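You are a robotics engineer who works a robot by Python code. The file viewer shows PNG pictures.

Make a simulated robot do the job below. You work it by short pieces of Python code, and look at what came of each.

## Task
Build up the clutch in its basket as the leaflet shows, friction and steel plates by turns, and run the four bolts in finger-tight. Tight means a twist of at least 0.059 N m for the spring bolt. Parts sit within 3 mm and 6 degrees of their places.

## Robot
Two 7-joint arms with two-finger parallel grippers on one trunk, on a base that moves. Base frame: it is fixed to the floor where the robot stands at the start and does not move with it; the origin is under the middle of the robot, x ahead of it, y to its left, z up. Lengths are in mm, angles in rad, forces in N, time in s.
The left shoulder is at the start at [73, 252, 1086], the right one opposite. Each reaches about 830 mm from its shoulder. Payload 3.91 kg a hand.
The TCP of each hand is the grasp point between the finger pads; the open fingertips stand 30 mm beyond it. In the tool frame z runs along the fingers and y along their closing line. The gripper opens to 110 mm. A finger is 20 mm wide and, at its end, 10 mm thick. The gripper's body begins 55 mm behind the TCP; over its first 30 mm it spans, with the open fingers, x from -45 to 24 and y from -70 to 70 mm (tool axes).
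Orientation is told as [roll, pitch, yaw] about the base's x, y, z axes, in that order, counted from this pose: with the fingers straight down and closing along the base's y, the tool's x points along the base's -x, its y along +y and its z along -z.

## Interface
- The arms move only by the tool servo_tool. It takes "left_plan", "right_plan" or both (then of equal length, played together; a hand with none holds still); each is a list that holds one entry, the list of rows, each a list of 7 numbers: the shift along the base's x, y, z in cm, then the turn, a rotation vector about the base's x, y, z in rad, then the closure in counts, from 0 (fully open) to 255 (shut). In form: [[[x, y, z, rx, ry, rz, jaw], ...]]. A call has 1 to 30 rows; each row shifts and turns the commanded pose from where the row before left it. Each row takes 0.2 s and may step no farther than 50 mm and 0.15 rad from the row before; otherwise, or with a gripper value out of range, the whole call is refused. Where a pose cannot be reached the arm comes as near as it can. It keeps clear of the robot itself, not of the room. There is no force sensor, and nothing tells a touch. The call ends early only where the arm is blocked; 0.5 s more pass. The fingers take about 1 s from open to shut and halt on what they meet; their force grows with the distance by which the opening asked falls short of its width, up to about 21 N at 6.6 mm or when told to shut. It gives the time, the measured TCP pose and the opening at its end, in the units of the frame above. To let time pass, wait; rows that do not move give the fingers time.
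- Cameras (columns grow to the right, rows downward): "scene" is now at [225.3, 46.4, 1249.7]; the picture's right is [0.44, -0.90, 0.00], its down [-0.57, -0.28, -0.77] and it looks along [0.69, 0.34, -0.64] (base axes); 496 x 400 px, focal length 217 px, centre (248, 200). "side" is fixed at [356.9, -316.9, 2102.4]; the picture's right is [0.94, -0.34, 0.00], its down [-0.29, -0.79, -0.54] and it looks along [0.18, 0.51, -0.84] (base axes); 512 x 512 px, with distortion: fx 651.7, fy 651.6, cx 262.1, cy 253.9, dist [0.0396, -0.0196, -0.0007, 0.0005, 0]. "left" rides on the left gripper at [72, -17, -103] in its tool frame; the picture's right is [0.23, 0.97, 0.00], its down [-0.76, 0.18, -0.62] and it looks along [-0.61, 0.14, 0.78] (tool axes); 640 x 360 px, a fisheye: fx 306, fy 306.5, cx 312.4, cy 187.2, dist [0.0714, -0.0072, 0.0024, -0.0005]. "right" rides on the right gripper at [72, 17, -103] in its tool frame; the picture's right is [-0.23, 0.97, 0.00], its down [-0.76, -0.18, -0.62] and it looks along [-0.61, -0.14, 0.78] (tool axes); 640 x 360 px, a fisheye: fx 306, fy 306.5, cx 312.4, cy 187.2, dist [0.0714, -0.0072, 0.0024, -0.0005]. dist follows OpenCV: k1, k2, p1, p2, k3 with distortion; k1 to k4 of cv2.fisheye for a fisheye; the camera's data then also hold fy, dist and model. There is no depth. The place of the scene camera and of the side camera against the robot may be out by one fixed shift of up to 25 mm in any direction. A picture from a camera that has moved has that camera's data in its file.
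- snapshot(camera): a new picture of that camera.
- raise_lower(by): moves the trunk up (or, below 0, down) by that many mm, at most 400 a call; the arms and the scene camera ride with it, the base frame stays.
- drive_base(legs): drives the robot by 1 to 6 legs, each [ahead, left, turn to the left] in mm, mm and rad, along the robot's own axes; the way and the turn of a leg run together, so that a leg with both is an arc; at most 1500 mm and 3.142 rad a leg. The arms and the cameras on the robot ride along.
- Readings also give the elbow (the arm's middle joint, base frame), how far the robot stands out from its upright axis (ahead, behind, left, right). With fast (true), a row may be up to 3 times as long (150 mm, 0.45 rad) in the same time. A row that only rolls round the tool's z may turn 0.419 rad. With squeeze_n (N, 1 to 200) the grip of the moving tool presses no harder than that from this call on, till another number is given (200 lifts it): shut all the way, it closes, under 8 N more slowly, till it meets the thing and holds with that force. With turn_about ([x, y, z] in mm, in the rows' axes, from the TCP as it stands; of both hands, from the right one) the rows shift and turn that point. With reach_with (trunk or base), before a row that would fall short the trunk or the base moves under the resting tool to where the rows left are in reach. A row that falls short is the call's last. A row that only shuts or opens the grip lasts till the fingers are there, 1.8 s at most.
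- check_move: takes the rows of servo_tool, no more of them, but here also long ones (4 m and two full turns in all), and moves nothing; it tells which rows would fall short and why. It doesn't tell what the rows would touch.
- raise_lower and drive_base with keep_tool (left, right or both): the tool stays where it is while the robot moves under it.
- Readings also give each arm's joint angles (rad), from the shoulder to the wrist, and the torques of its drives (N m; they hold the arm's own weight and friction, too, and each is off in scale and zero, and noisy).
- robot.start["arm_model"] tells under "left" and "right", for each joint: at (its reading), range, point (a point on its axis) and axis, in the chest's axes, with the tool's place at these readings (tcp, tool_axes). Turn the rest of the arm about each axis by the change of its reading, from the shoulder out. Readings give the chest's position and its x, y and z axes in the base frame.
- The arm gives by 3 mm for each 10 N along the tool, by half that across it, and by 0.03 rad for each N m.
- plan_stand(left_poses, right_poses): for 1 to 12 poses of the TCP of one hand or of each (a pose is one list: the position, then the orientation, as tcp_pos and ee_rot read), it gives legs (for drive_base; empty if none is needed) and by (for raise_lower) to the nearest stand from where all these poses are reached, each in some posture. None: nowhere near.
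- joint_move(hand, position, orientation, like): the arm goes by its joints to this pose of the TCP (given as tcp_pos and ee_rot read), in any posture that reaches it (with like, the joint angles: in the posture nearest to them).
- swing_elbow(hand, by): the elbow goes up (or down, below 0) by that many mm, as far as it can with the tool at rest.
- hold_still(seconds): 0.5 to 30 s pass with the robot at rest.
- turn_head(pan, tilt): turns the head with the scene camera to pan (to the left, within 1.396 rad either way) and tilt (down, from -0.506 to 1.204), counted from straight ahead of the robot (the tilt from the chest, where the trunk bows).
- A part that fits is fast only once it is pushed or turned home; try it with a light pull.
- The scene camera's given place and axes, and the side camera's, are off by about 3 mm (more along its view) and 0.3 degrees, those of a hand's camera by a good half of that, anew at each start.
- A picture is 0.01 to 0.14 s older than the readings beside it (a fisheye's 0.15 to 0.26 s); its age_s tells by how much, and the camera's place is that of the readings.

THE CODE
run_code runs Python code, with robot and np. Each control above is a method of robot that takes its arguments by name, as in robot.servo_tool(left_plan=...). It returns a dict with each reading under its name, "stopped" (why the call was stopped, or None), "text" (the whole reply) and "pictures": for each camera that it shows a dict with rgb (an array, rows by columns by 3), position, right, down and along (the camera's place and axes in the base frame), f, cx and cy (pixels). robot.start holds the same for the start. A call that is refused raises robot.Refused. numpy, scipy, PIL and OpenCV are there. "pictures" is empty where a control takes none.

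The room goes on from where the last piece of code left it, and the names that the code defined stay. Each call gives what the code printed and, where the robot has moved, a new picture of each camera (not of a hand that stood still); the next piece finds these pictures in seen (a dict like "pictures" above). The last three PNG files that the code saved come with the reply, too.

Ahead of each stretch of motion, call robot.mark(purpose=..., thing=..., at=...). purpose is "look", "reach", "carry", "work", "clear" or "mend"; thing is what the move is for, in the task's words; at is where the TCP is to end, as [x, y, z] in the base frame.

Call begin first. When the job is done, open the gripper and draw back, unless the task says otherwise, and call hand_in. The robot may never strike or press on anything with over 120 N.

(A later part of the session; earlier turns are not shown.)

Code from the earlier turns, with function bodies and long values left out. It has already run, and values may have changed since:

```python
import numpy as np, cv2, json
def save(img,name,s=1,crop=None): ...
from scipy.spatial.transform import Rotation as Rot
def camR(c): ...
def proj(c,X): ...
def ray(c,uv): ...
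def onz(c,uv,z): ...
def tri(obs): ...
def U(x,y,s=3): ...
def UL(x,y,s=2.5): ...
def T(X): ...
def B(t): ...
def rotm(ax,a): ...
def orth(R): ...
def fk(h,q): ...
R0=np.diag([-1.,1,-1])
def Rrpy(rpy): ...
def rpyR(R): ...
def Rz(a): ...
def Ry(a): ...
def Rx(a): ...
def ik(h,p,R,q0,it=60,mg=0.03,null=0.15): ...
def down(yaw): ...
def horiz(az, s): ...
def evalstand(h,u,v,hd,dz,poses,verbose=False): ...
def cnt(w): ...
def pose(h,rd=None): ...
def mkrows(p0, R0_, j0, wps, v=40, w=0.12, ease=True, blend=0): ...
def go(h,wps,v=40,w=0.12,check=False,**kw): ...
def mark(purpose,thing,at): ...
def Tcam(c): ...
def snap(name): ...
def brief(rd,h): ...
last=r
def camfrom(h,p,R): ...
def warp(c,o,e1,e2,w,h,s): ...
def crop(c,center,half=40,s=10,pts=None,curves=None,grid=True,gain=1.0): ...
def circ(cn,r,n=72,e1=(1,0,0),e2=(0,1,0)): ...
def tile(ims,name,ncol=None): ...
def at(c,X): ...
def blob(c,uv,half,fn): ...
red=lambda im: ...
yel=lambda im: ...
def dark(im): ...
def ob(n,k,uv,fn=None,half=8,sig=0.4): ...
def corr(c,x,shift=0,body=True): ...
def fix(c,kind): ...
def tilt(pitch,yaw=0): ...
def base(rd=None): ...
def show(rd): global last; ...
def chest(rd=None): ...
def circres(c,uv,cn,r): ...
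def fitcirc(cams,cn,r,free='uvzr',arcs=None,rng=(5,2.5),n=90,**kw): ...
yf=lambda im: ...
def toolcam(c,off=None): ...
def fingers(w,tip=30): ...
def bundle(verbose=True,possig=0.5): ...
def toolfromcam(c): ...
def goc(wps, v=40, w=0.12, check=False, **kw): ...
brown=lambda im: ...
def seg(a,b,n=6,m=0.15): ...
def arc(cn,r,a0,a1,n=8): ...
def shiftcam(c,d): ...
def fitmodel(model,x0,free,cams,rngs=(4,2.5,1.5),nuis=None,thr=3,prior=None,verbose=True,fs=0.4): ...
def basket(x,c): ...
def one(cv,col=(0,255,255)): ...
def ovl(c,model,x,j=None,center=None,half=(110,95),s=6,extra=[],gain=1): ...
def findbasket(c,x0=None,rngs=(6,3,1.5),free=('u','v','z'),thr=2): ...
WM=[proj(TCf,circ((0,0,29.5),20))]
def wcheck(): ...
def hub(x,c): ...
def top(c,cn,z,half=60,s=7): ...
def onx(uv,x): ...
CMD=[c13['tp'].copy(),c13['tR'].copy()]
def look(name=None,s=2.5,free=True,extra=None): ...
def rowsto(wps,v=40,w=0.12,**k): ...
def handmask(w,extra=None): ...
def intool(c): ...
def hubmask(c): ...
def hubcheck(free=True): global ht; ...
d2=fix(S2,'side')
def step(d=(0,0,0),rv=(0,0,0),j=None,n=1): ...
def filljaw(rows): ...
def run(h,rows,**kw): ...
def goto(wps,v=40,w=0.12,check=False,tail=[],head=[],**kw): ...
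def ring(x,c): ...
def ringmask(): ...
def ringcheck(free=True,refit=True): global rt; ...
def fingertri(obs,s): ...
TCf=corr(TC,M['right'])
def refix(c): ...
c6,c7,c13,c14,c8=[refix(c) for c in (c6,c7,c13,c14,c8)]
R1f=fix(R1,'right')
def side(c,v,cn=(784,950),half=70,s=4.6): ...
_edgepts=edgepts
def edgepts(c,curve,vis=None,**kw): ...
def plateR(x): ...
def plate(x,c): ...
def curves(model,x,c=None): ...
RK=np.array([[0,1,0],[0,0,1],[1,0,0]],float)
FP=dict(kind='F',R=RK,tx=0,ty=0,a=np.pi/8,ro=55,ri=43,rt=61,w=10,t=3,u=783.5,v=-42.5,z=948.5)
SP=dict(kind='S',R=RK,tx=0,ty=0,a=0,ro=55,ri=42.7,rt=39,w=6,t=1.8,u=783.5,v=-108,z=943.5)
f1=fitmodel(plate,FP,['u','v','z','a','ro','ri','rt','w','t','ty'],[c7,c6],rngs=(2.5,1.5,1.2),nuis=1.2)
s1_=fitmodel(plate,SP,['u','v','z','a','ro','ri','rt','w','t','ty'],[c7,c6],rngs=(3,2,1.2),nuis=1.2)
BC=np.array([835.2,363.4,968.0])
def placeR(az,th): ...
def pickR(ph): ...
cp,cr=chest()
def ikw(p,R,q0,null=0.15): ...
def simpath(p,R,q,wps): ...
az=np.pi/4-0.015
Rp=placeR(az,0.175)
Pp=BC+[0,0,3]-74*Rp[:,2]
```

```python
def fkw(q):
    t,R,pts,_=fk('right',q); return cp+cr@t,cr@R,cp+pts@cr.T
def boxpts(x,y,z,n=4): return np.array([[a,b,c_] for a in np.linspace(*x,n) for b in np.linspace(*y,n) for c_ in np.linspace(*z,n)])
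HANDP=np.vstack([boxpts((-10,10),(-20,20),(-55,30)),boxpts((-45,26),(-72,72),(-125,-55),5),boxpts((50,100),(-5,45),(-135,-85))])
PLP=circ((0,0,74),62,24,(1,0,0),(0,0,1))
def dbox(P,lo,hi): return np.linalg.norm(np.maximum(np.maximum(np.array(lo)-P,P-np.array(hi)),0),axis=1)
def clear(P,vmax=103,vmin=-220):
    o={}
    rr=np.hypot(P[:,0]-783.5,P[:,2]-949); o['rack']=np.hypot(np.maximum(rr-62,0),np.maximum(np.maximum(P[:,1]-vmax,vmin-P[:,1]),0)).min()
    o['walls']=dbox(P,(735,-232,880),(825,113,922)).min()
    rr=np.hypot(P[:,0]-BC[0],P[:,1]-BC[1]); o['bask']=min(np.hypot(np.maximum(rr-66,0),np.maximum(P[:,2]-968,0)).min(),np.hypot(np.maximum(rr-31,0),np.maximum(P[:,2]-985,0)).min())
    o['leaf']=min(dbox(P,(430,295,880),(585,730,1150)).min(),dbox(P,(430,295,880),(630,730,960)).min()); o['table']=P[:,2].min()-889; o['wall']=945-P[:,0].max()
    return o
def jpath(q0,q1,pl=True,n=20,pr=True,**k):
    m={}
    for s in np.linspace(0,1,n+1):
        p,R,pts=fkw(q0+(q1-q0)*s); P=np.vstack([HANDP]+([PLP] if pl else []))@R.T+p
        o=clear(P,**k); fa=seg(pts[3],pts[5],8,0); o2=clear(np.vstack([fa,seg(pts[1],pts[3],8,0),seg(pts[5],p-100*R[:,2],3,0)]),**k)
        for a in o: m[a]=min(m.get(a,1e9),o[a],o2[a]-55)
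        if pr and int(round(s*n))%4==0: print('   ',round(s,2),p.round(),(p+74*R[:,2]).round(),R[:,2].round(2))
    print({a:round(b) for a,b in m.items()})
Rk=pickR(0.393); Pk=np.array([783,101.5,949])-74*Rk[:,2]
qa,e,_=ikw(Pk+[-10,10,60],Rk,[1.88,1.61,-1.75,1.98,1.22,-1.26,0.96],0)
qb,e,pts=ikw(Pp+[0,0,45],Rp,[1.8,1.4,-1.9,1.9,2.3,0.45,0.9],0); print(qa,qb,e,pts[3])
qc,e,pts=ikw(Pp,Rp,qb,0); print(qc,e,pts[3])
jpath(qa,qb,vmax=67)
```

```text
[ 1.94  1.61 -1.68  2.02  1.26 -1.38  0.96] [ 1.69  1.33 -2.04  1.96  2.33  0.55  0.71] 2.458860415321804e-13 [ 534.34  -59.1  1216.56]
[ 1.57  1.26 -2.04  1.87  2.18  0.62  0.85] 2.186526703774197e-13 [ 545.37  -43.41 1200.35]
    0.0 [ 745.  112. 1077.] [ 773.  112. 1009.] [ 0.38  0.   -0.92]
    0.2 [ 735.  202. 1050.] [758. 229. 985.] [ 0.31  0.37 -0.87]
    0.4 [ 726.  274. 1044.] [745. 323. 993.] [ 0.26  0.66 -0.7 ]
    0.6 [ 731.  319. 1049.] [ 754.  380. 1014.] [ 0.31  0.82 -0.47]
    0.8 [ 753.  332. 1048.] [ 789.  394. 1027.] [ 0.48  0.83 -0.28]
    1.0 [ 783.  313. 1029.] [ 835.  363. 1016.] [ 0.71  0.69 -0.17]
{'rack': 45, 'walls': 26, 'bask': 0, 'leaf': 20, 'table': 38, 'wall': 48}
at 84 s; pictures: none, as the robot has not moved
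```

```python
def placeR(az,th,s=-1):
    z=np.array([np.cos(az)*np.cos(th),np.sin(az)*np.cos(th),-np.sin(th)]); y=s*np.array([np.cos(az)*np.sin(th),np.sin(az)*np.sin(th),np.cos(th)])
    return np.stack([np.cross(y,z),y,z],1)
def simpath(p,R,q,wps,pl=True,pr=3,v=40,w=0.12,**k):
    rows,out=mkrows(p,R,0,wps,v,w); m={}; q=np.array(q,float); dq=0
    for i,(pp,RR) in enumerate(out):
        q1,err,pts=ikw(pp,RR,q,0.0); dq=max(dq,np.abs(q1-q).max()); q=q1
        P=np.vstack([HANDP]+([PLP] if pl else []))@RR.T+pp; o=clear(P,**k); o2=clear(np.vstack([seg(pts[3],pts[5],8,0),seg(pts[1],pts[3],8,0),seg(pts[5],pp-100*RR[:,2],3,0)]),**k)
        o={a:round(min(o[a],o2[a]-55)) for a in o}
        if pr and (i%pr==0 or i==len(out)-1): print('  ',i,pp.round(),q,round(err,1),'elb',pts[3].round(),o)
        for a in o: m[a]=min(m.get(a,1e9),o[a])
    print('  min',m,'rows',len(out),'maxdq',round(dq,2))
    return out[-1][0],out[-1][1],q
Rp=placeR(az,0.175); Pp=BC+[0,0,3]-74*Rp[:,2]
for ph in (0.393,1.178):
    Rk=pickR(ph); Pk=np.array([783,101.5,949])-74*Rk[:,2]
    q,e,_=ikw(Pk+[0,0,45],Rk,[1.88,1.61,-1.75,1.98,1.22,-1.26,0.96],0)
    p,R,q=simpath(Pk+[0,0,45],Rk,q,[(Pp+[0,0,50],Rp),(Pp+[0,0,30],Rp)],vmax=67,pr=2)
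```

```text
0 [ 755.  107. 1062.] [ 1.91  1.61 -1.71  2.01  1.2  -1.31  0.92] 0.0 elb [ 467. -118. 1238.] {'rack': 30, 'walls': 11, 'bask': 189, 'leaf': 148, 'table': 44, 'wall': 97}
   2 [ 758.  129. 1059.] [ 1.89  1.59 -1.74  2.09  1.02 -1.25  0.88] 0.0 elb [ 472. -115. 1237.] {'rack': 45, 'walls': 15, 'bask': 161, 'leaf': 123, 'table': 46, 'wall': 86}
   4 [ 761.  151. 1056.] [ 1.85  1.57 -1.77  2.16  0.82 -1.19  0.85] 0.0 elb [ 478. -111. 1236.] {'rack': 58, 'walls': 27, 'bask': 132, 'leaf': 106, 'table': 51, 'wall': 77}
   6 [ 764.  172. 1053.] [ 1.82  1.55 -1.81  2.2   0.62 -1.13  0.81] 0.0 elb [ 484. -107. 1234.] {'rack': 73, 'walls': 43, 'bask': 104, 'leaf': 86, 'table': 58, 'wall': 70}
   8 [ 767.  194. 1050.] [ 1.78  1.52 -1.85  2.22  0.41 -1.06  0.76] 0.0 elb [ 490. -102. 1232.] {'rack': 91, 'walls': 63, 'bask': 77, 'leaf': 70, 'table': 66, 'wall': 64}
   10 [ 770.  216. 1047.] [ 1.74  1.5  -1.88  2.22  0.19 -0.99  0.72] 0.0 elb [ 497.  -96. 1229.] {'rack': 81, 'walls': 87, 'bask': 55, 'leaf': 55, 'table': 77, 'wall': 59}
   12 [ 773.  237. 1044.] [ 1.7   1.47 -1.91  2.19 -0.02 -0.9   0.68] 0.0 elb [ 504.  -90. 1225.] {'rack': 74, 'walls': 91, 'bask': 39, 'leaf': 49, 'table': 88, 'wall': 54}
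   14 [ 776.  259. 1041.] [ 1.67  1.43 -1.94  2.15 -0.22 -0.8   0.64] 0.0 elb [ 511.  -84. 1222.] {'rack': 77, 'walls': 79, 'bask': 33, 'leaf': 51, 'table': 96, 'wall': 50}
   16 [ 779.  281. 1038.] [ 1.65  1.4  -1.95  2.09 -0.43 -0.69  0.62] 0.0 elb [ 518.  -76. 1218.] {'rack': 71, 'walls': 82, 'bask': 29, 'leaf': 55, 'table': 88, 'wall': 47}
   18 [ 782.  302. 1035.] [ 1.63  1.36 -1.95  2.01 -0.65 -0.58  0.64] 0.0 elb [ 526.  -68. 1214.] {'rack': 71, 'walls': 90, 'bask': 33, 'leaf': 51, 'table': 84, 'wall': 48}
   20 [ 783.  313. 1014.] [ 1.57  1.32 -1.94  1.94 -0.85 -0.55  0.73] 0.0 elb [ 535.  -57. 1206.] {'rack': 76, 'walls': 77, 'bask': 16, 'leaf': 49, 'table': 64, 'wall': 48}
  min {'rack': 30, 'walls': 11, 'bask': 16, 'leaf': 49, 'table': 44, 'wall': 47} rows 21 maxdq 0.13
   0 [ 717.  109. 1023.] [ 1.78  1.76 -2.16  2.36 -0.22 -1.1   1.8 ] 0.0 elb [ 417. -145. 1224.] {'rack': 22, 'walls': 13, 'bask': 187, 'leaf': 117, 'table': 46, 'wall': 97}
   2 [ 725.  134. 1024.] [ 1.75  1.68 -2.18  2.33 -0.36 -1.12  1.71] 0.0 elb [ 441. -133. 1223.] {'rack': 48, 'walls': 25, 'bask': 153, 'leaf': 93, 'table': 54, 'wall': 88}
   4 [ 733.  160. 1026.] [ 1.73  1.61 -2.19  2.29 -0.48 -1.11  1.59] 0.0 elb [ 461. -122. 1222.] {'rack': 68, 'walls': 46, 'bask': 120, 'leaf': 74, 'table': 47, 'wall': 80}
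   6 [ 742.  185. 1027.] [ 1.72  1.55 -2.2   2.24 -0.58 -1.08  1.46] 0.0 elb [ 477. -111. 1221.] {'rack': 67, 'walls': 70, 'bask': 89, 'leaf': 61, 'table': 45, 'wall': 73}
   8 [ 750.  211. 1028.] [ 1.73  1.5  -2.2   2.2  -0.66 -1.01  1.33] 0.0 elb [ 491. -100. 1220.] {'rack': 54, 'walls': 64, 'bask': 64, 'leaf': 54, 'table': 49, 'wall': 68}
   10 [ 758.  237. 1030.] [ 1.74  1.46 -2.2   2.14 -0.72 -0.93  1.19] 0.0 elb [ 503.  -91. 1220.] {'rack': 53, 'walls': 51, 'bask': 47, 'leaf': 53, 'table': 58, 'wall': 62}
   12 [ 767.  262. 1031.] [ 1.77  1.41 -2.2   2.09 -0.77 -0.82  1.05] 0.0 elb [ 514.  -80. 1221.] {'rack': 58, 'walls': 53, 'bask': 38, 'leaf': 45, 'table': 72, 'wall': 57}
   14 [ 775.  288. 1033.] [ 1.81  1.36 -2.21  2.03 -0.8  -0.7   0.9 ] 0.0 elb [ 526.  -69. 1225.] {'rack': 63, 'walls': 69, 'bask': 33, 'leaf': 46, 'table': 76, 'wall': 53}
   16 [ 783.  313. 1031.] [ 1.85  1.31 -2.22  1.97 -0.82 -0.58  0.76] 0.0 elb [ 539.  -54. 1229.] {'rack': 76, 'walls': 93, 'bask': 27, 'leaf': 53, 'table': 81, 'wall': 48}
   17 [ 783.  313. 1014.] [ 1.8   1.28 -2.22  1.94 -0.88 -0.61  0.82] 0.0 elb [ 544.  -48. 1224.] {'rack': 76, 'walls': 77, 'bask': 16, 'leaf': 49, 'table': 64, 'wall': 48}
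  min {'rack': 22, 'walls': 13, 'bask': 16, 'leaf': 44, 'table': 45, 'wall': 48} rows 18 maxdq 0.07
at 84 s; pictures: none, as the robot has not moved
```

```python
mark('clear','retaining ring',(835,363,1035))
run('right',step((0,0,-3.0),j=cnt(31))+step((-0.8,0,1.5)))
CMD[0]=np.array([834.9,364.0,982.5])
Rk=pickR(0.393); Pk=np.array([783,101.5,949])-74*Rk[:,2]
mark('reach','friction plate',Pk)
goto([(CMD[0]+[-0.3,0,12],down(-0.03),None,12),(CMD[0]+[-0.3,0,50],None,None,25),((800,270,1062),None,cnt(22)),((750,135,1062),Rk),(Pk-35*Rk[:,2],Rk,None,20)],tail=step())
c33=look('b.png')
f=fitmodel(plate,dict(f1,u=783,v=101.5,z=949,ro=55,ri=43.5,rt=61.2,w=11,t=3),['u','v','z','a','ty','tx'],[c33],rngs=(5,3,1.5))
tile([ovl(c33,plate,f,half=(60,100),s=8)],'a.png')
```

```text
right t 84.9 T [835.9 363.3 982.3] rpy [0.002, -0.025, -0.03] open 31.0 q [ 1.72  0.67 -1.68  1.03  1.59 -1.4   0.93] elb [ 619.  144. 1220.] stop None {}
right t 88.2 T [ 744.1  100.6 1049. ] rpy [0.0, -0.388, 0.003] open 22.2 q [ 1.88  1.64 -1.7   2.02  1.23 -1.31  0.96] elb [ 458. -122. 1238.] stop None {}
look 32 tcp [ 744.91  101.79 1049.51] [-0.003, -0.3871, 0.0047] meas-cmd [ 3.66  0.29 -0.18] [-0.0028, 0.0059, 0.0035]
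{'u': (785.66, 0.396), 'v': (100.45, 0.081), 'z': (944.98, 0.424), 'a': (0.418, 0.003), 'ty': (-0.01, 0.001), 'tx': (-0.014, 0.002)} n 229 mad 0.58
at 88 s; pictures: scene, right, side, b.png, a.png
```

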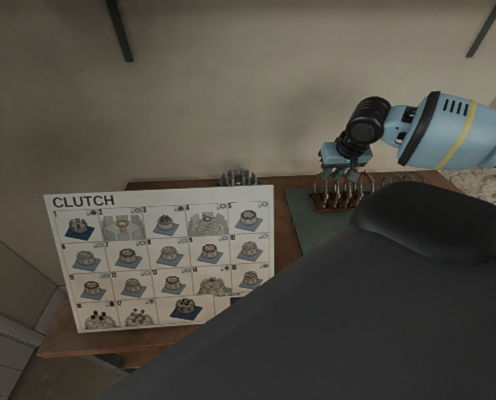

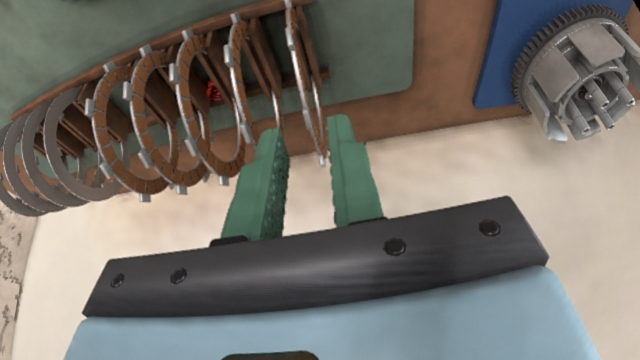

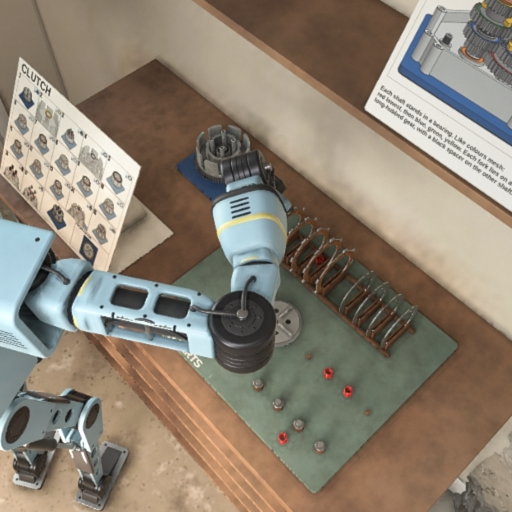

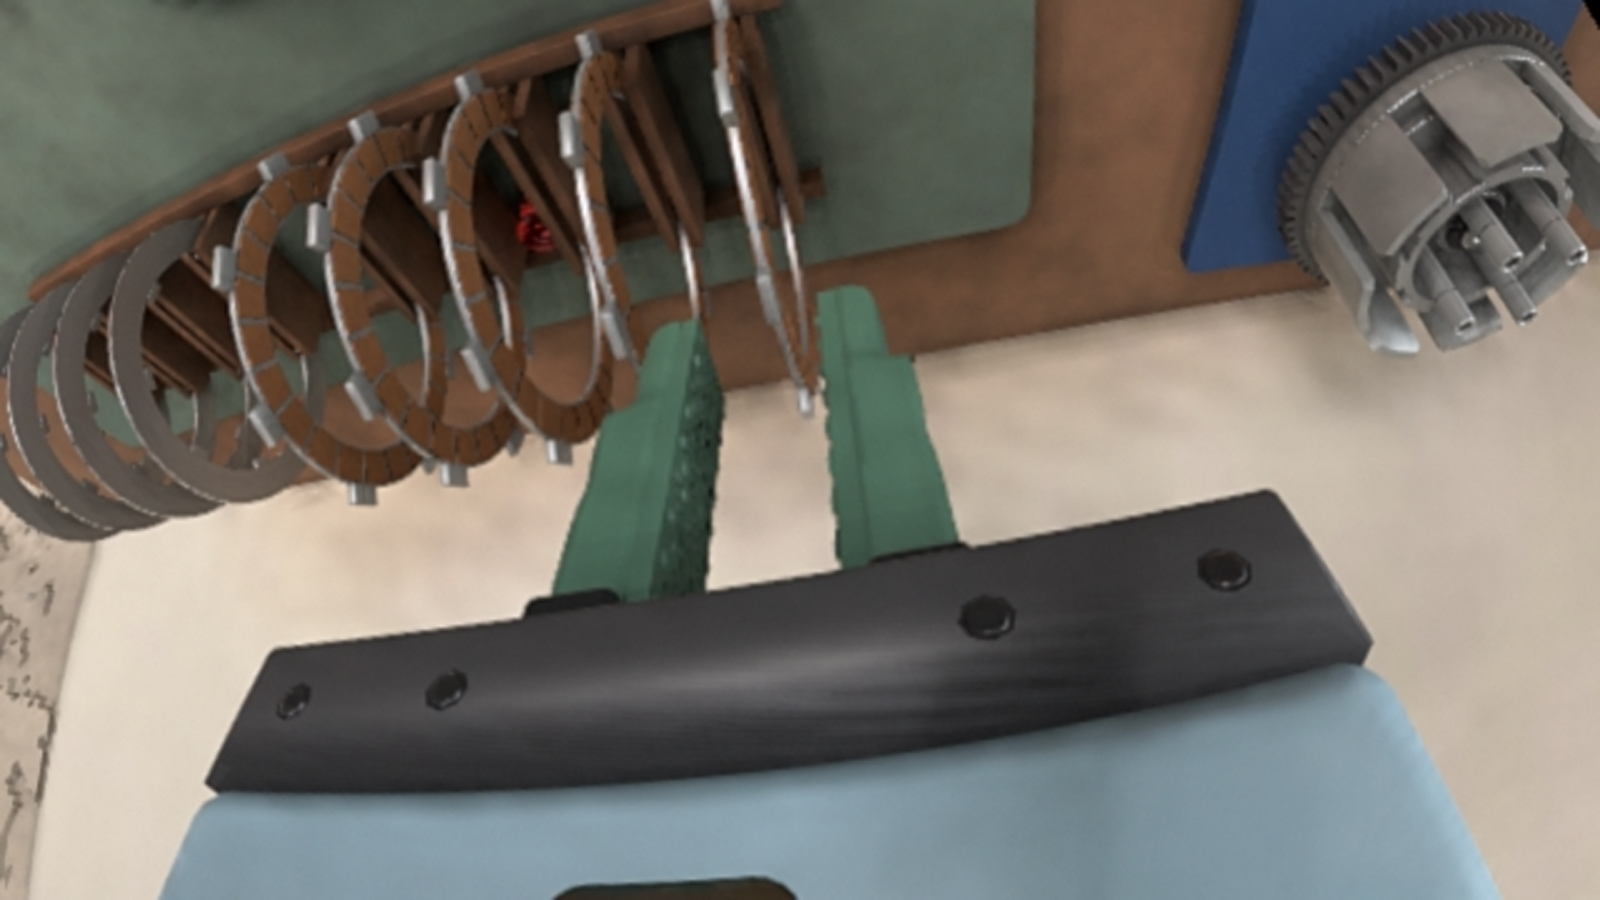

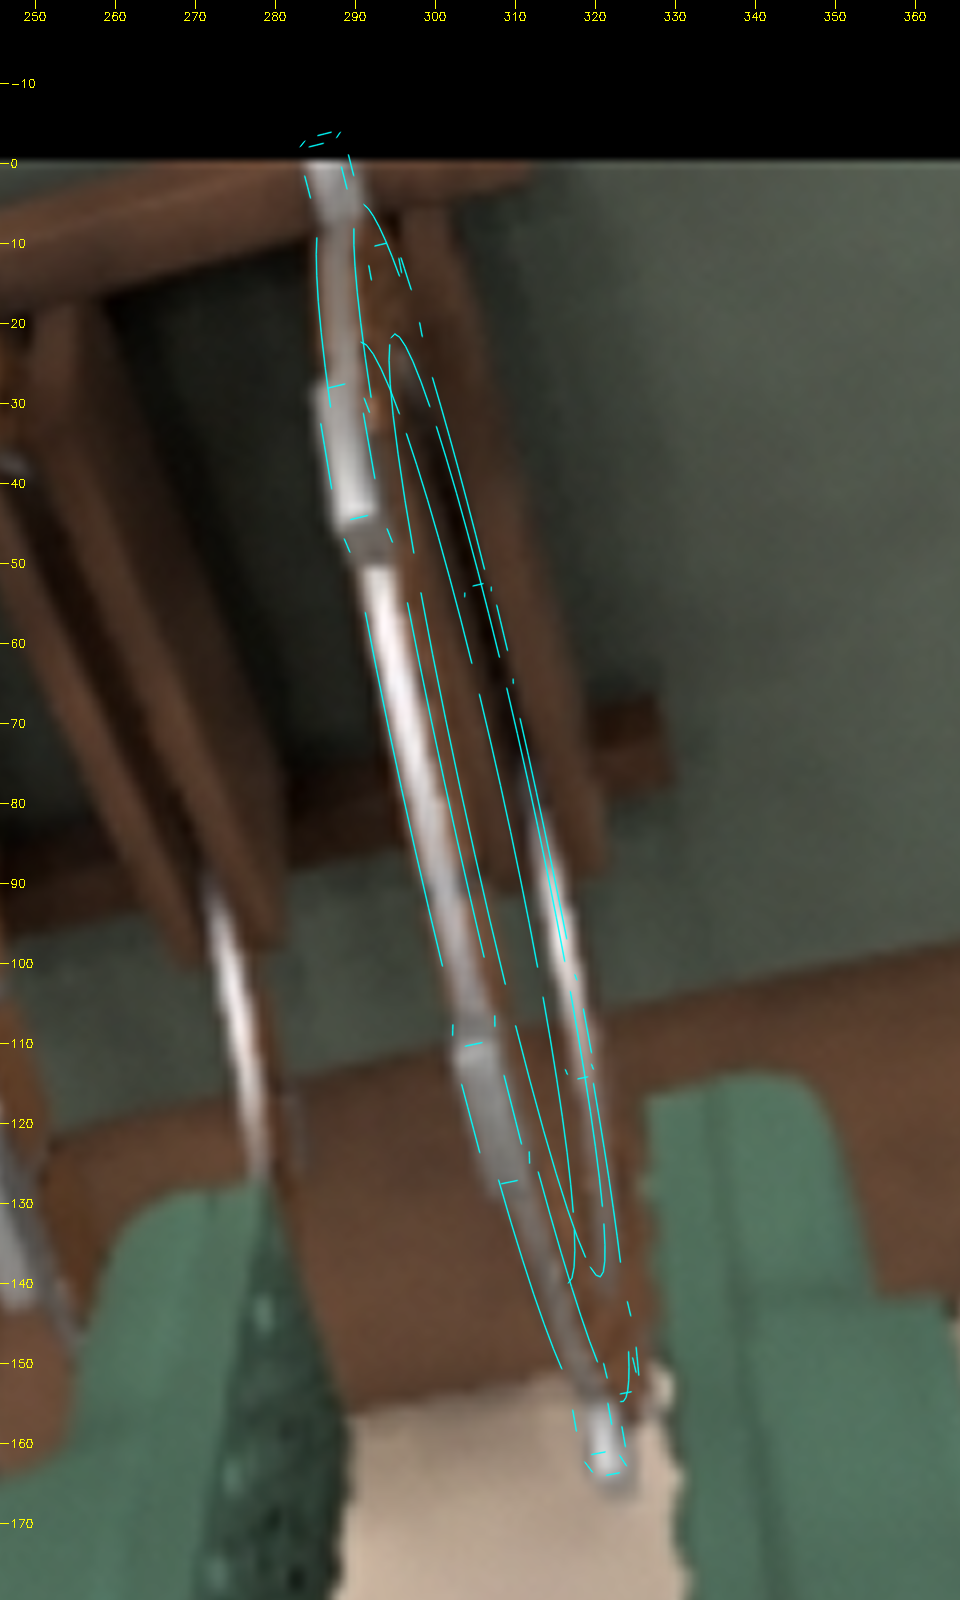

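```python
FP.update(ro=55,ri=43.5,rt=61.2,w=11,t=3,a=np.pi/8,u=783,z=949)
def rackF(ks):
    def m(x,c):
        o=[]
        for k in ks: o+=plate(dict(x,v=x['v']-k*x['dv']),c)
        return o
    return m
x0=dict(FP,v=101,dv=36,u=784,z=949)
xf=fitmodel(rackF([2,3,4]),x0,['u','v','z'],[c33],rngs=(4,2.5,1.5))
xf=fitmodel(rackF([0,1,2,3,4]),xf,['u','v','z','a','dv','tx','ty'],[c33],rngs=(2,1.5,1.2))
xf2=fitmodel(rackF([0,1,2,3,4]),xf,['u','v','z','a','tx','ty','ri','rt','w','t'],[c33],rngs=(1.5,1.2))
tile([ovl(c33,rackF([0,1,2,3,4]),xf2,half=(135,105),s=7,center=(210,103))],'a.png')
```

```text
{'u': (784.19, 0.088), 'v': (101.66, 0.087), 'z': (949.28, 0.104)} n 719 mad 0.34 
{'u': (783.97, 0.096), 'v': (101.49, 0.044), 'z': (949.55, 0.117), 'a': (0.395, 0.001), 'dv': (35.9, 0.032), 'tx': (-0.005, 0.001), 'ty': (-0.003, 0.001)} n 1084 mad 0.32 
{'u': (783.86, 0.065), 'v': (101.66, 0.044), 'z': (949.73, 0.075), 'a': (0.395, 0.001), 'tx': (-0.002, 0.001), 'ty': (-0.002, 0.001), 'ri': (43.18, 0.071), 'rt': (61.12, 0.055), 'w': (11.27, 0.113), 't': (2.529, 0.05)} n 1082 mad 0.28
at 88 s; pictures: a.png
```

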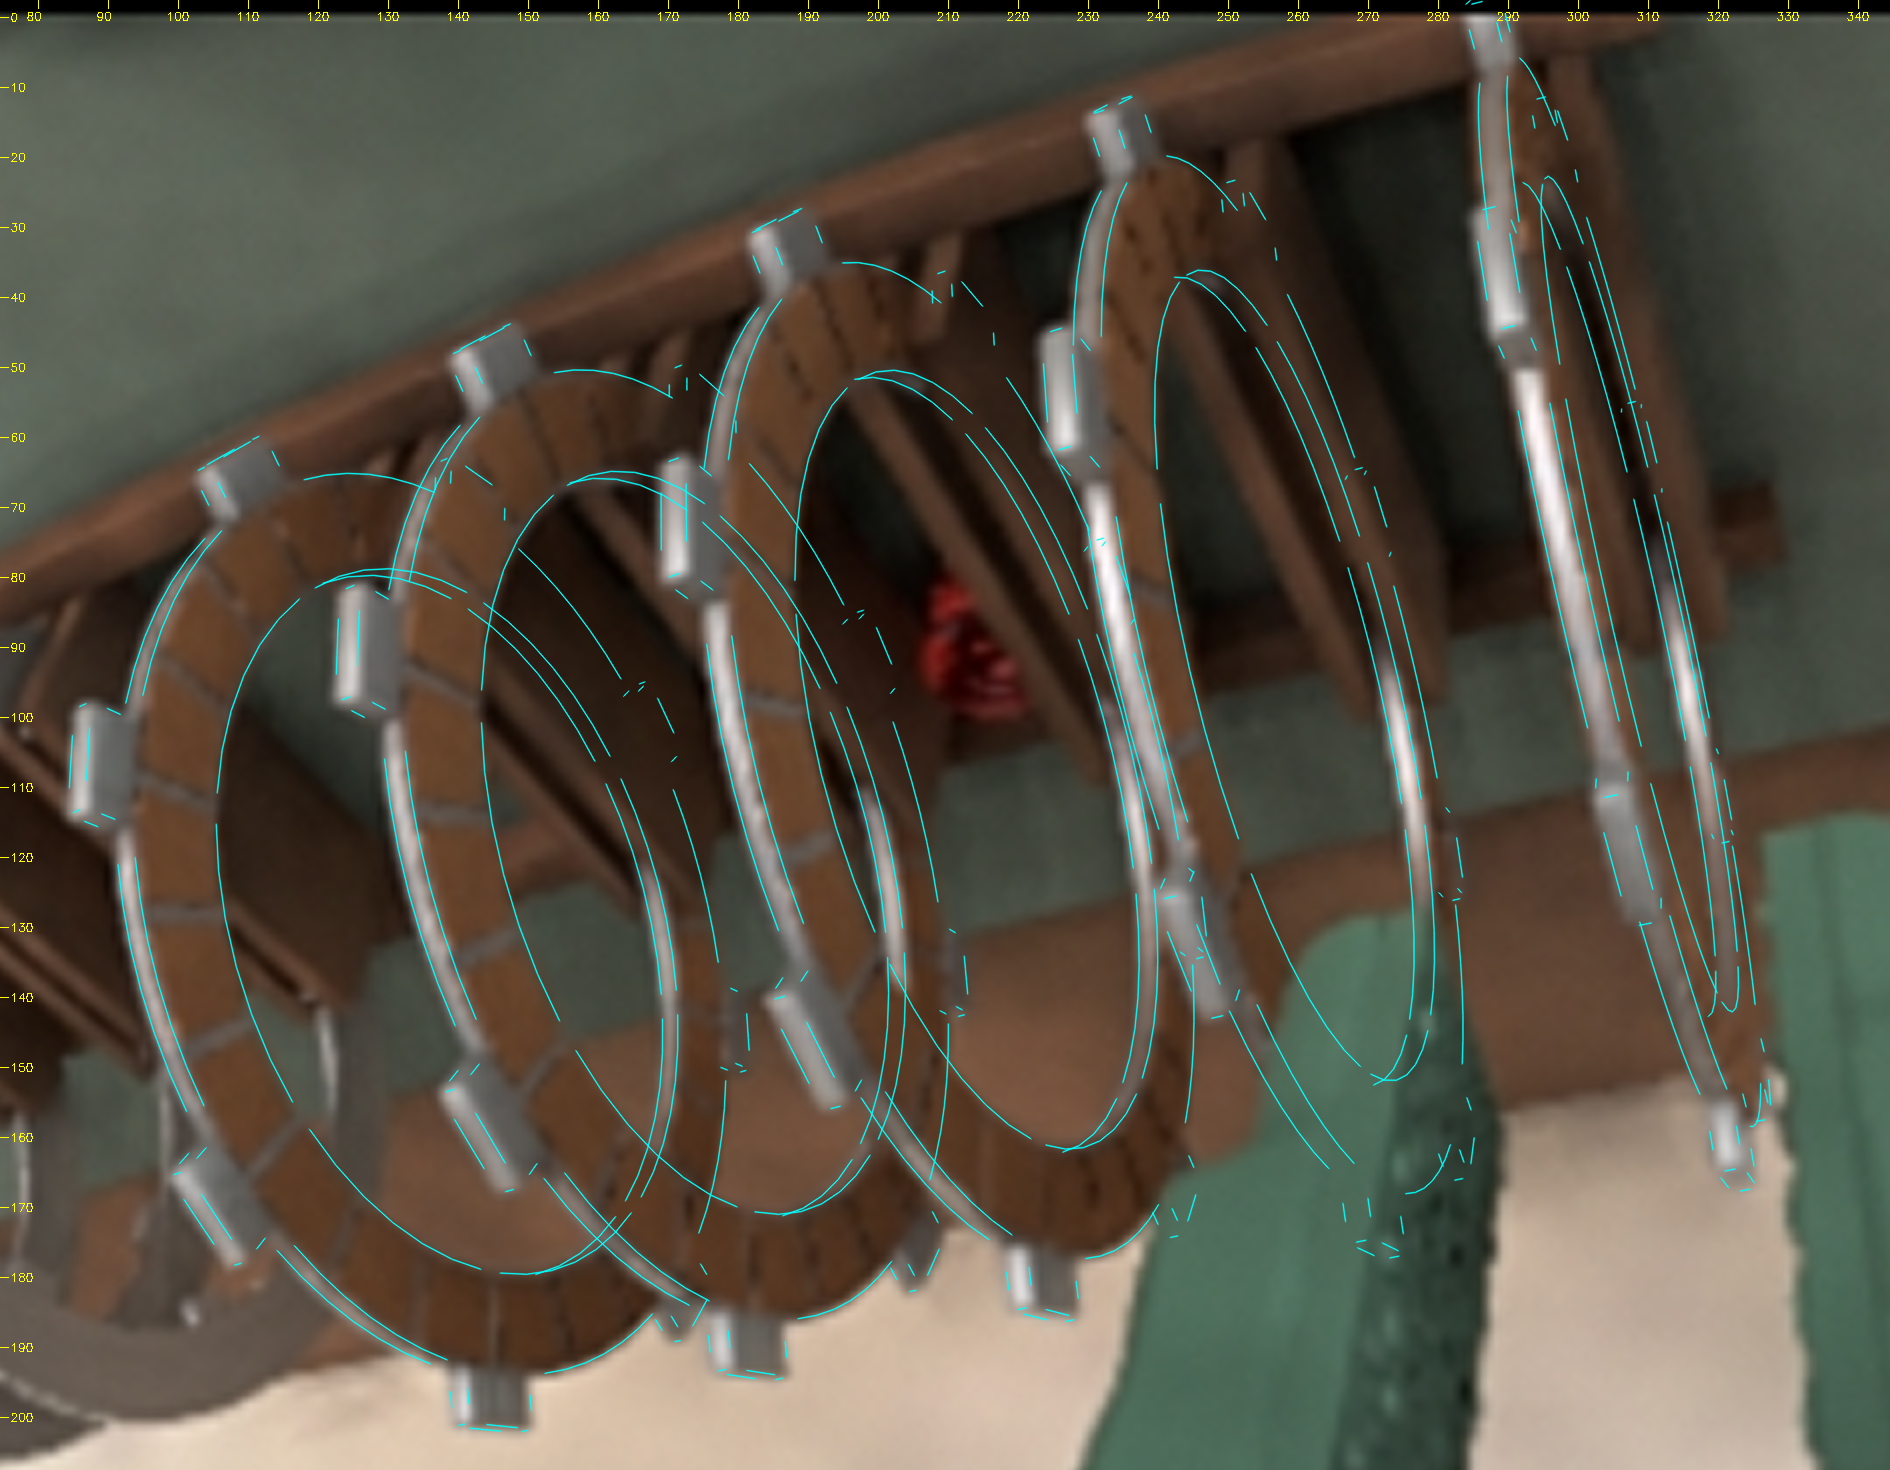

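```python
FP.update(ri=43.3,rt=61.1,w=11.2,t=2.7)
GD=72.
def relgoal(c,p,R):
    # commanded pose that makes the measured pose of picture c become (p,R)
    return CMD[0]+(np.array(p)-c['tp']),R
pc=np.array([783.9,101.6,949.6]); g,_=relgoal(c33,pc-GD*Rk[:,2],Rk)
goto([(g,Rk,cnt(14),14)],tail=step())
c34=look()
xf=fitmodel(rackF([1,2,3,4]),dict(FP,u=783.9,v=101.6,z=949.6,dv=36),['u','v','z'],[c34],rngs=(4,2.5,1.5))
print('plate in tool',c34['tR'].T@(np.array([xf['u'],xf['v'],xf['z']])-c34['tp']))
tile([ovl(c34,rackF([0,1,2,3,4]),xf,half=(150,110),s=6,center=(200,110))],'a.png')
```

```text
right t 89.9 T [ 755.6   98.9 1015.9] rpy [-0.005, -0.394, 0.002] open 14.1 q [ 1.81  1.61 -1.74  1.97  1.18 -1.2   0.98] elb [ 465. -119. 1236.] stop None {}
look 33 tcp [ 753.81   98.95 1016.42] [-0.0037, -0.3956, 0.0035] meas-cmd [ 0.23 -2.43  0.18] [-0.0034, -0.0026, 0.002]
{'u': (782.85, 0.062), 'v': (101.72, 0.057), 'z': (949.49, 0.064)} n 840 mad 0.34 
plate in tool [-1.01  2.94 72.95]
at 90 s; pictures: scene, right, side, a.png
```

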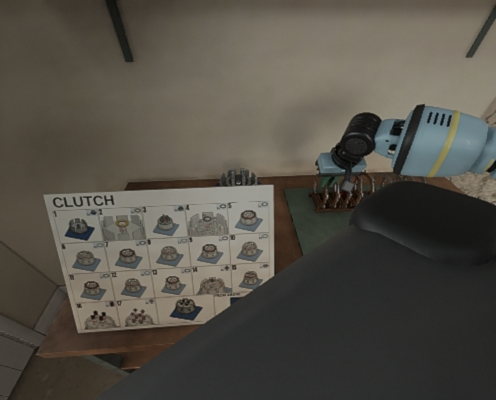

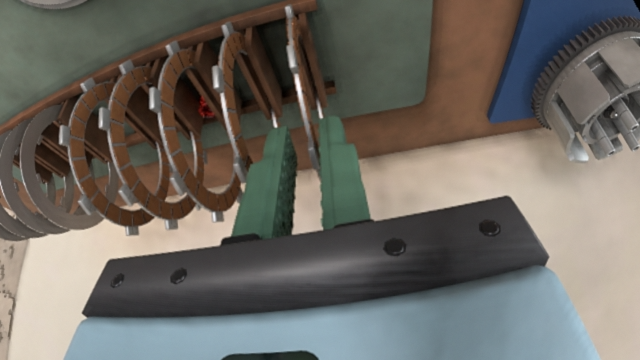

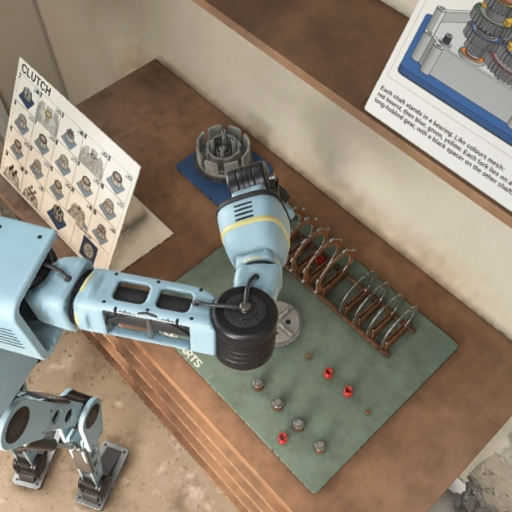

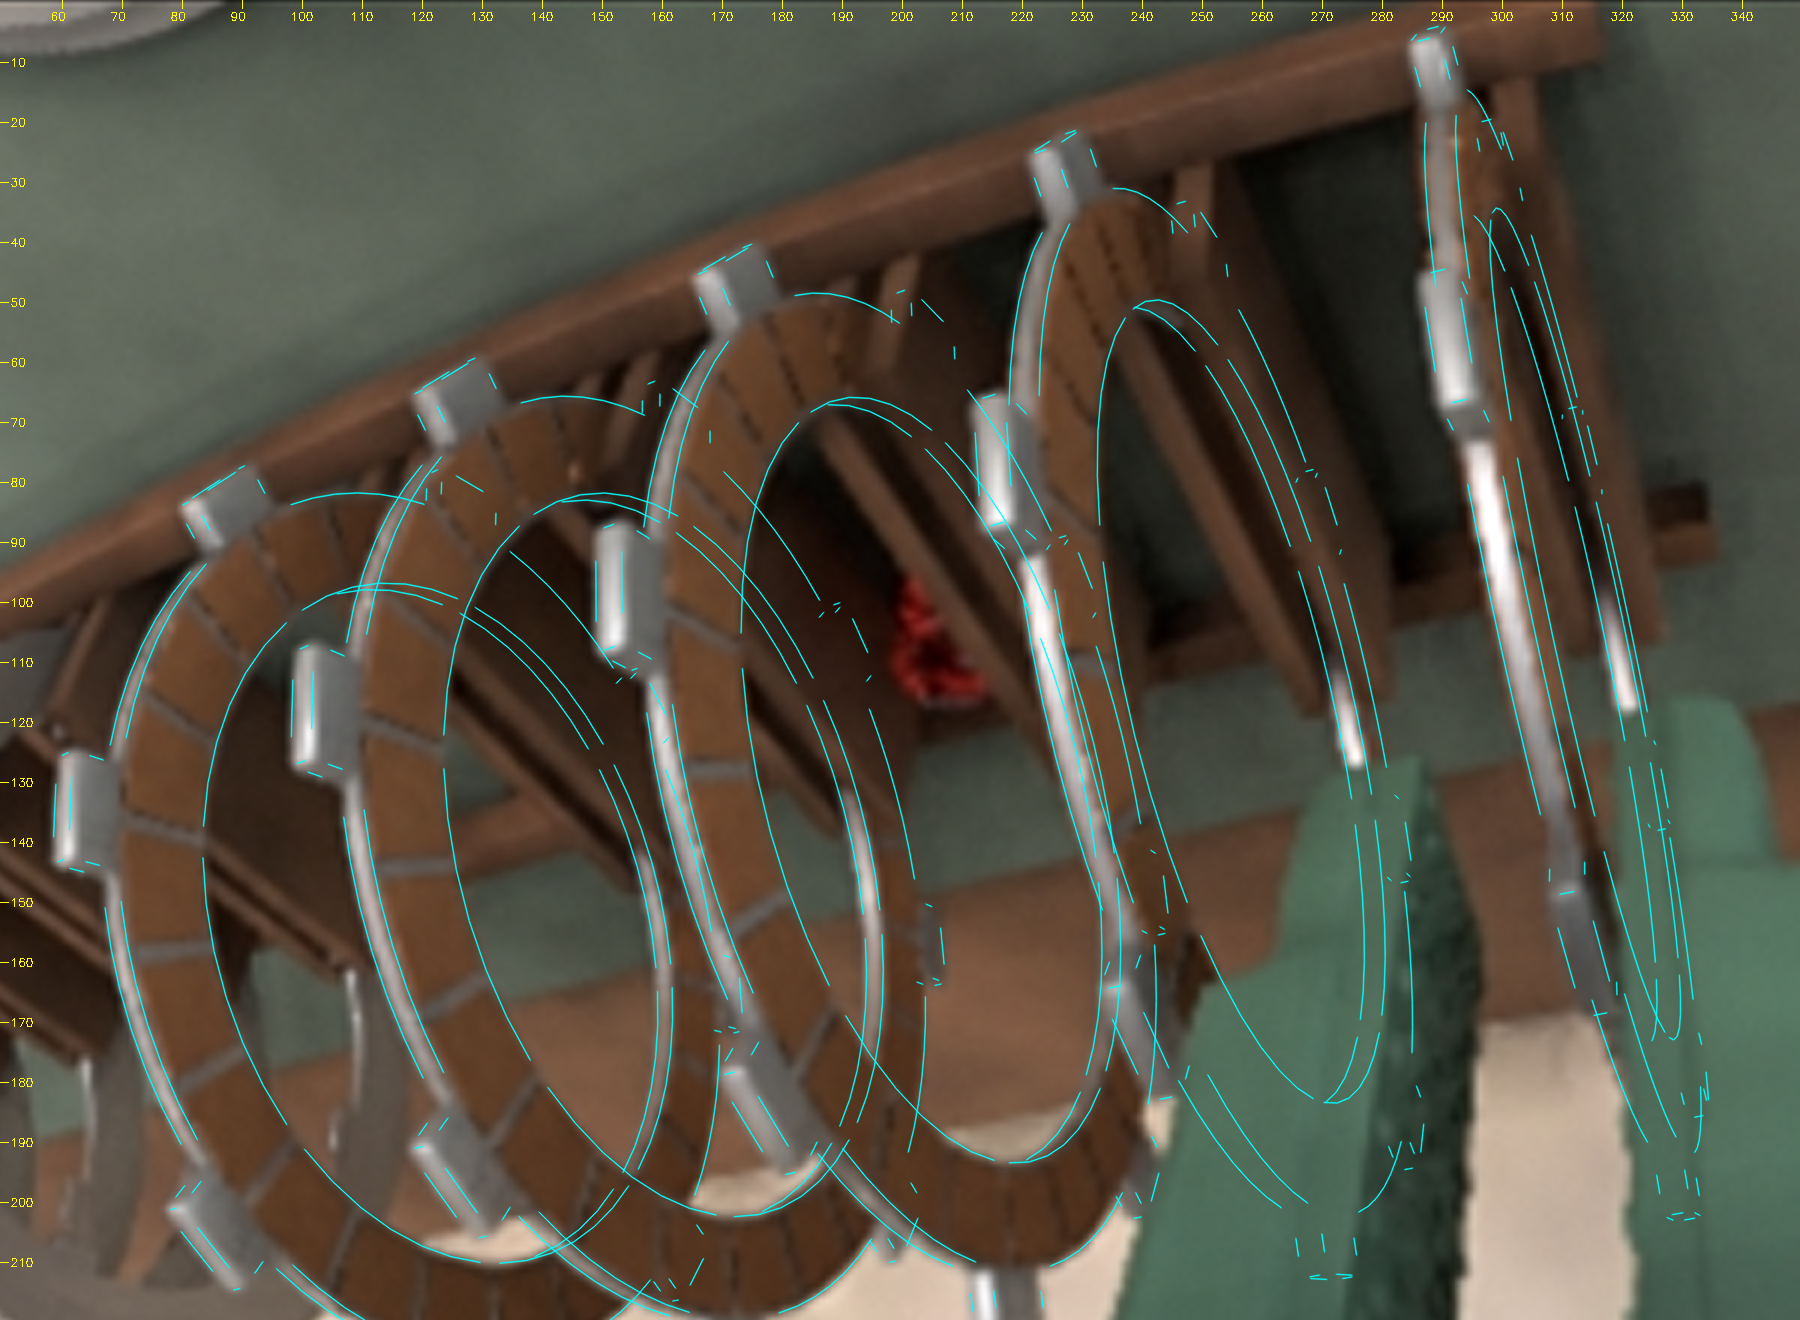

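```python
d=c34['tR']@np.array([-1.0,2.8,0.9])
run('right',step(d,(0.002,0.001,-0.002))+step()+step(j=255))
c35=look(free=False)
xf=fitmodel(rackF([1,2,3,4]),dict(FP,u=783.4,v=101.6,z=949.6,dv=36),['u','v','z'],[c35],rngs=(4,2.5,1.5))
pt=c35['tR'].T@(np.array([xf['u'],xf['v'],xf['z']])-c35['tp']); Rt=c35['tR'].T@plateR(xf); print('plate in tool',pt,Rt)
def tcam(c):
    o=dict(TCf); o['rgb']=c['rgb']; o['mask']=handmask(c['open']); return o
RT0=np.array([[0,-1,0],[0,0,1],[-1,0,0]],float)  # plate x = toward the hand (-z), normal = +y
print(np.linalg.det(RT0),Rot.from_matrix(RT0.T@Rt).as_rotvec())
a0=Rot.from_matrix(RT0.T@Rt).as_rotvec()[2]; a0=(a0+np.pi/8)%(np.pi/4)-np.pi/8
PT=dict(FP,R=RT0,u=pt[0],v=0,z=pt[2],a=a0,tx=0,ty=0)
PT1=fitmodel(plate,PT,['u','v','z','a','tx','ty'],[tcam(c35)],rngs=(2,1.5),prior={'u':(pt[0],0.2),'z':(pt[2],0.2),'a':(a0,0.004)})
tile([ovl(tcam(c35),plate,PT1,half=(50,105),s=7,center=(305,100))],'a.png')
```

```text
right t 90.9 T [ 755.   101.2 1015.8] rpy [0.003, -0.393, -0.006] open 2.6 q [ 1.81  1.61 -1.74  1.97  1.18 -1.2   0.99] elb [ 470. -116. 1234.] stop None {}
look 34 tcp [ 756.94  101.12 1014.88] [0.0012, -0.3939, -0.0032] meas-cmd [ 2.04 -2.46 -0.96] [-0.0002, -0.0014, -0.0012]
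{'u': (785.05, 0.061), 'v': (100.74, 0.055), 'z': (948.3, 0.062)} n 876 mad 0.35 
plate in tool [-0.4  -0.37 72.27] [[-0.71 -0.71  0.  ]
 [ 0.    0.    1.  ]
 [-0.71  0.71 -0.  ]]
1.0 [ 0.   -0.    0.79]
{'u': (-0.253, 0.113), 'v': (-0.375, 0.132), 'z': (72.27, 0.293), 'a': (-0.001, 0.003), 'tx': (0.002, 0.003), 'ty': (-0.003, 0.002)} n 107 mad 0.33
at 91 s; pictures: scene, right, side, a.png
```

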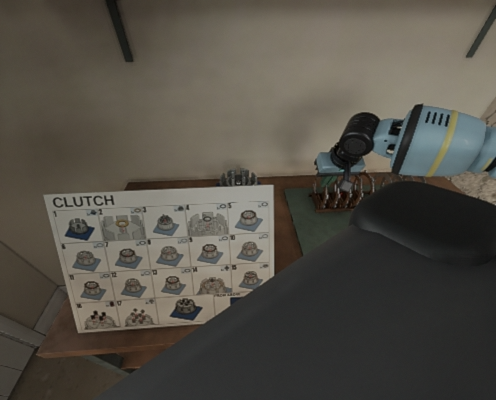

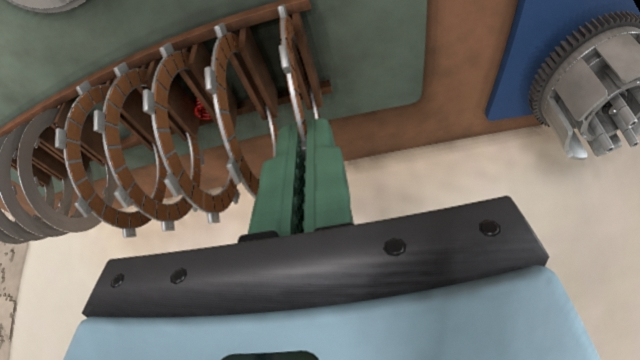

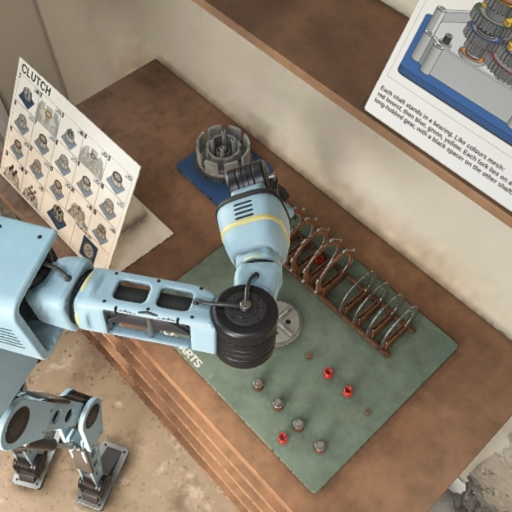

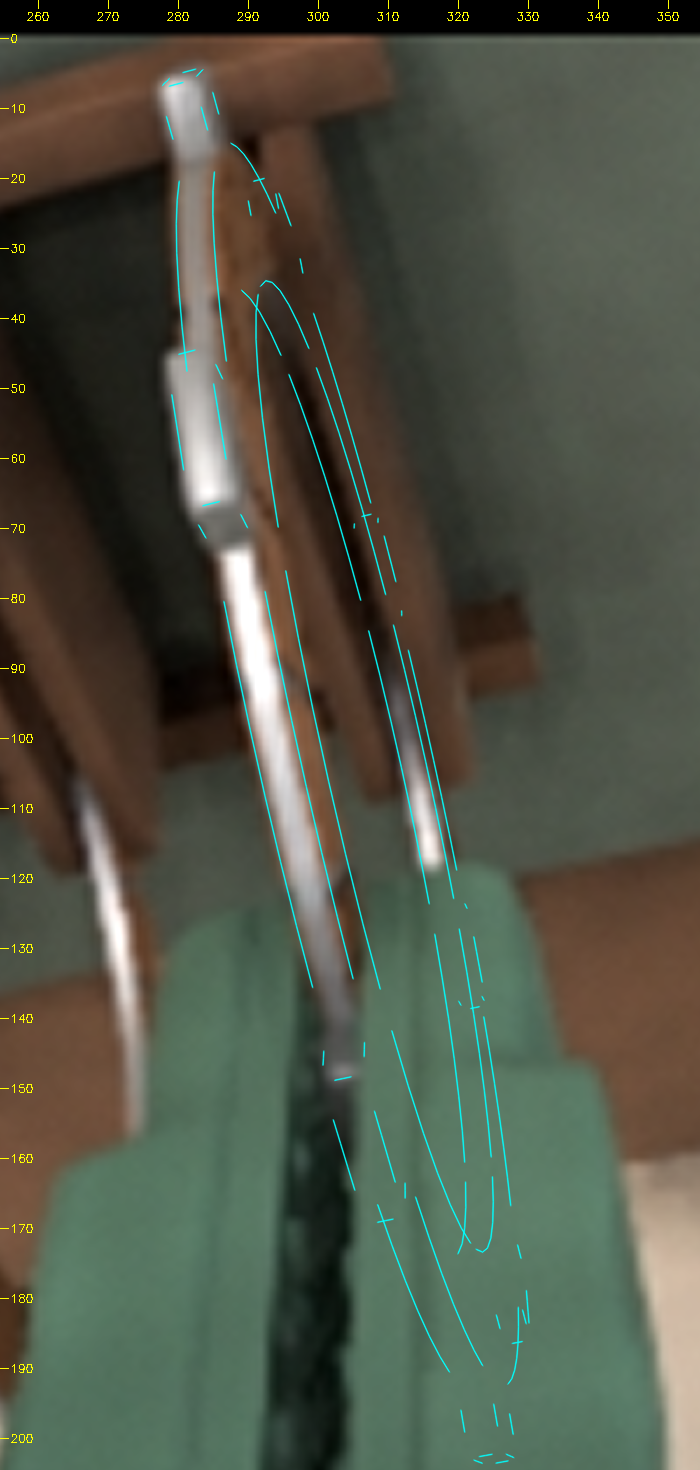

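```python
Rp=placeR(az,0.175); Pp=BC+[0,0,3]-72.3*Rp[:,2]
mark('carry','friction plate',Pp)
wps=[(CMD[0]+[0,0,45],None,None,20),(Pp+[0,0,52],Rp),(Pp+[0,0,22],Rp,None,15)]
goto(wps,check=True)
goto(wps,tail=step())
c36=look('b.png')
PT2=fitmodel(plate,PT1,['u','v','z','a','tx','ty'],[tcam(c36)],rngs=(4,2,1.5),prior={'u':(pt[0],0.3),'z':(pt[2],0.3),'a':(a0,0.005)})
tile([ovl(tcam(c36),plate,PT2,half=(100,105),s=7,center=(330,100))],'a.png')
```

```text
25 every row is in reach
right t 96.3 T [ 784.8  313.9 1006. ] rpy [-1.397, -0.002, 2.34] open 2.5 q [ 1.55  1.3  -1.94  1.92 -0.88 -0.57  0.76] elb [ 541.  -53. 1205.] stop None {}
look 35 tcp [ 784.65  314.31 1005.87] [-1.3982, 0.0008, 2.3417] meas-cmd [0.55 0.49 0.28] [0.0011, -0.0023, 0.0005]
{'u': (-0.171, 0.115), 'v': (-0.257, 0.098), 'z': (72.3, 0.428), 'a': (-0.002, 0.003), 'tx': (-0.001, 0.002), 'ty': (0.001, 0.001)} n 149 mad 0.28
at 96 s; pictures: scene, right, side, b.png, a.png
```

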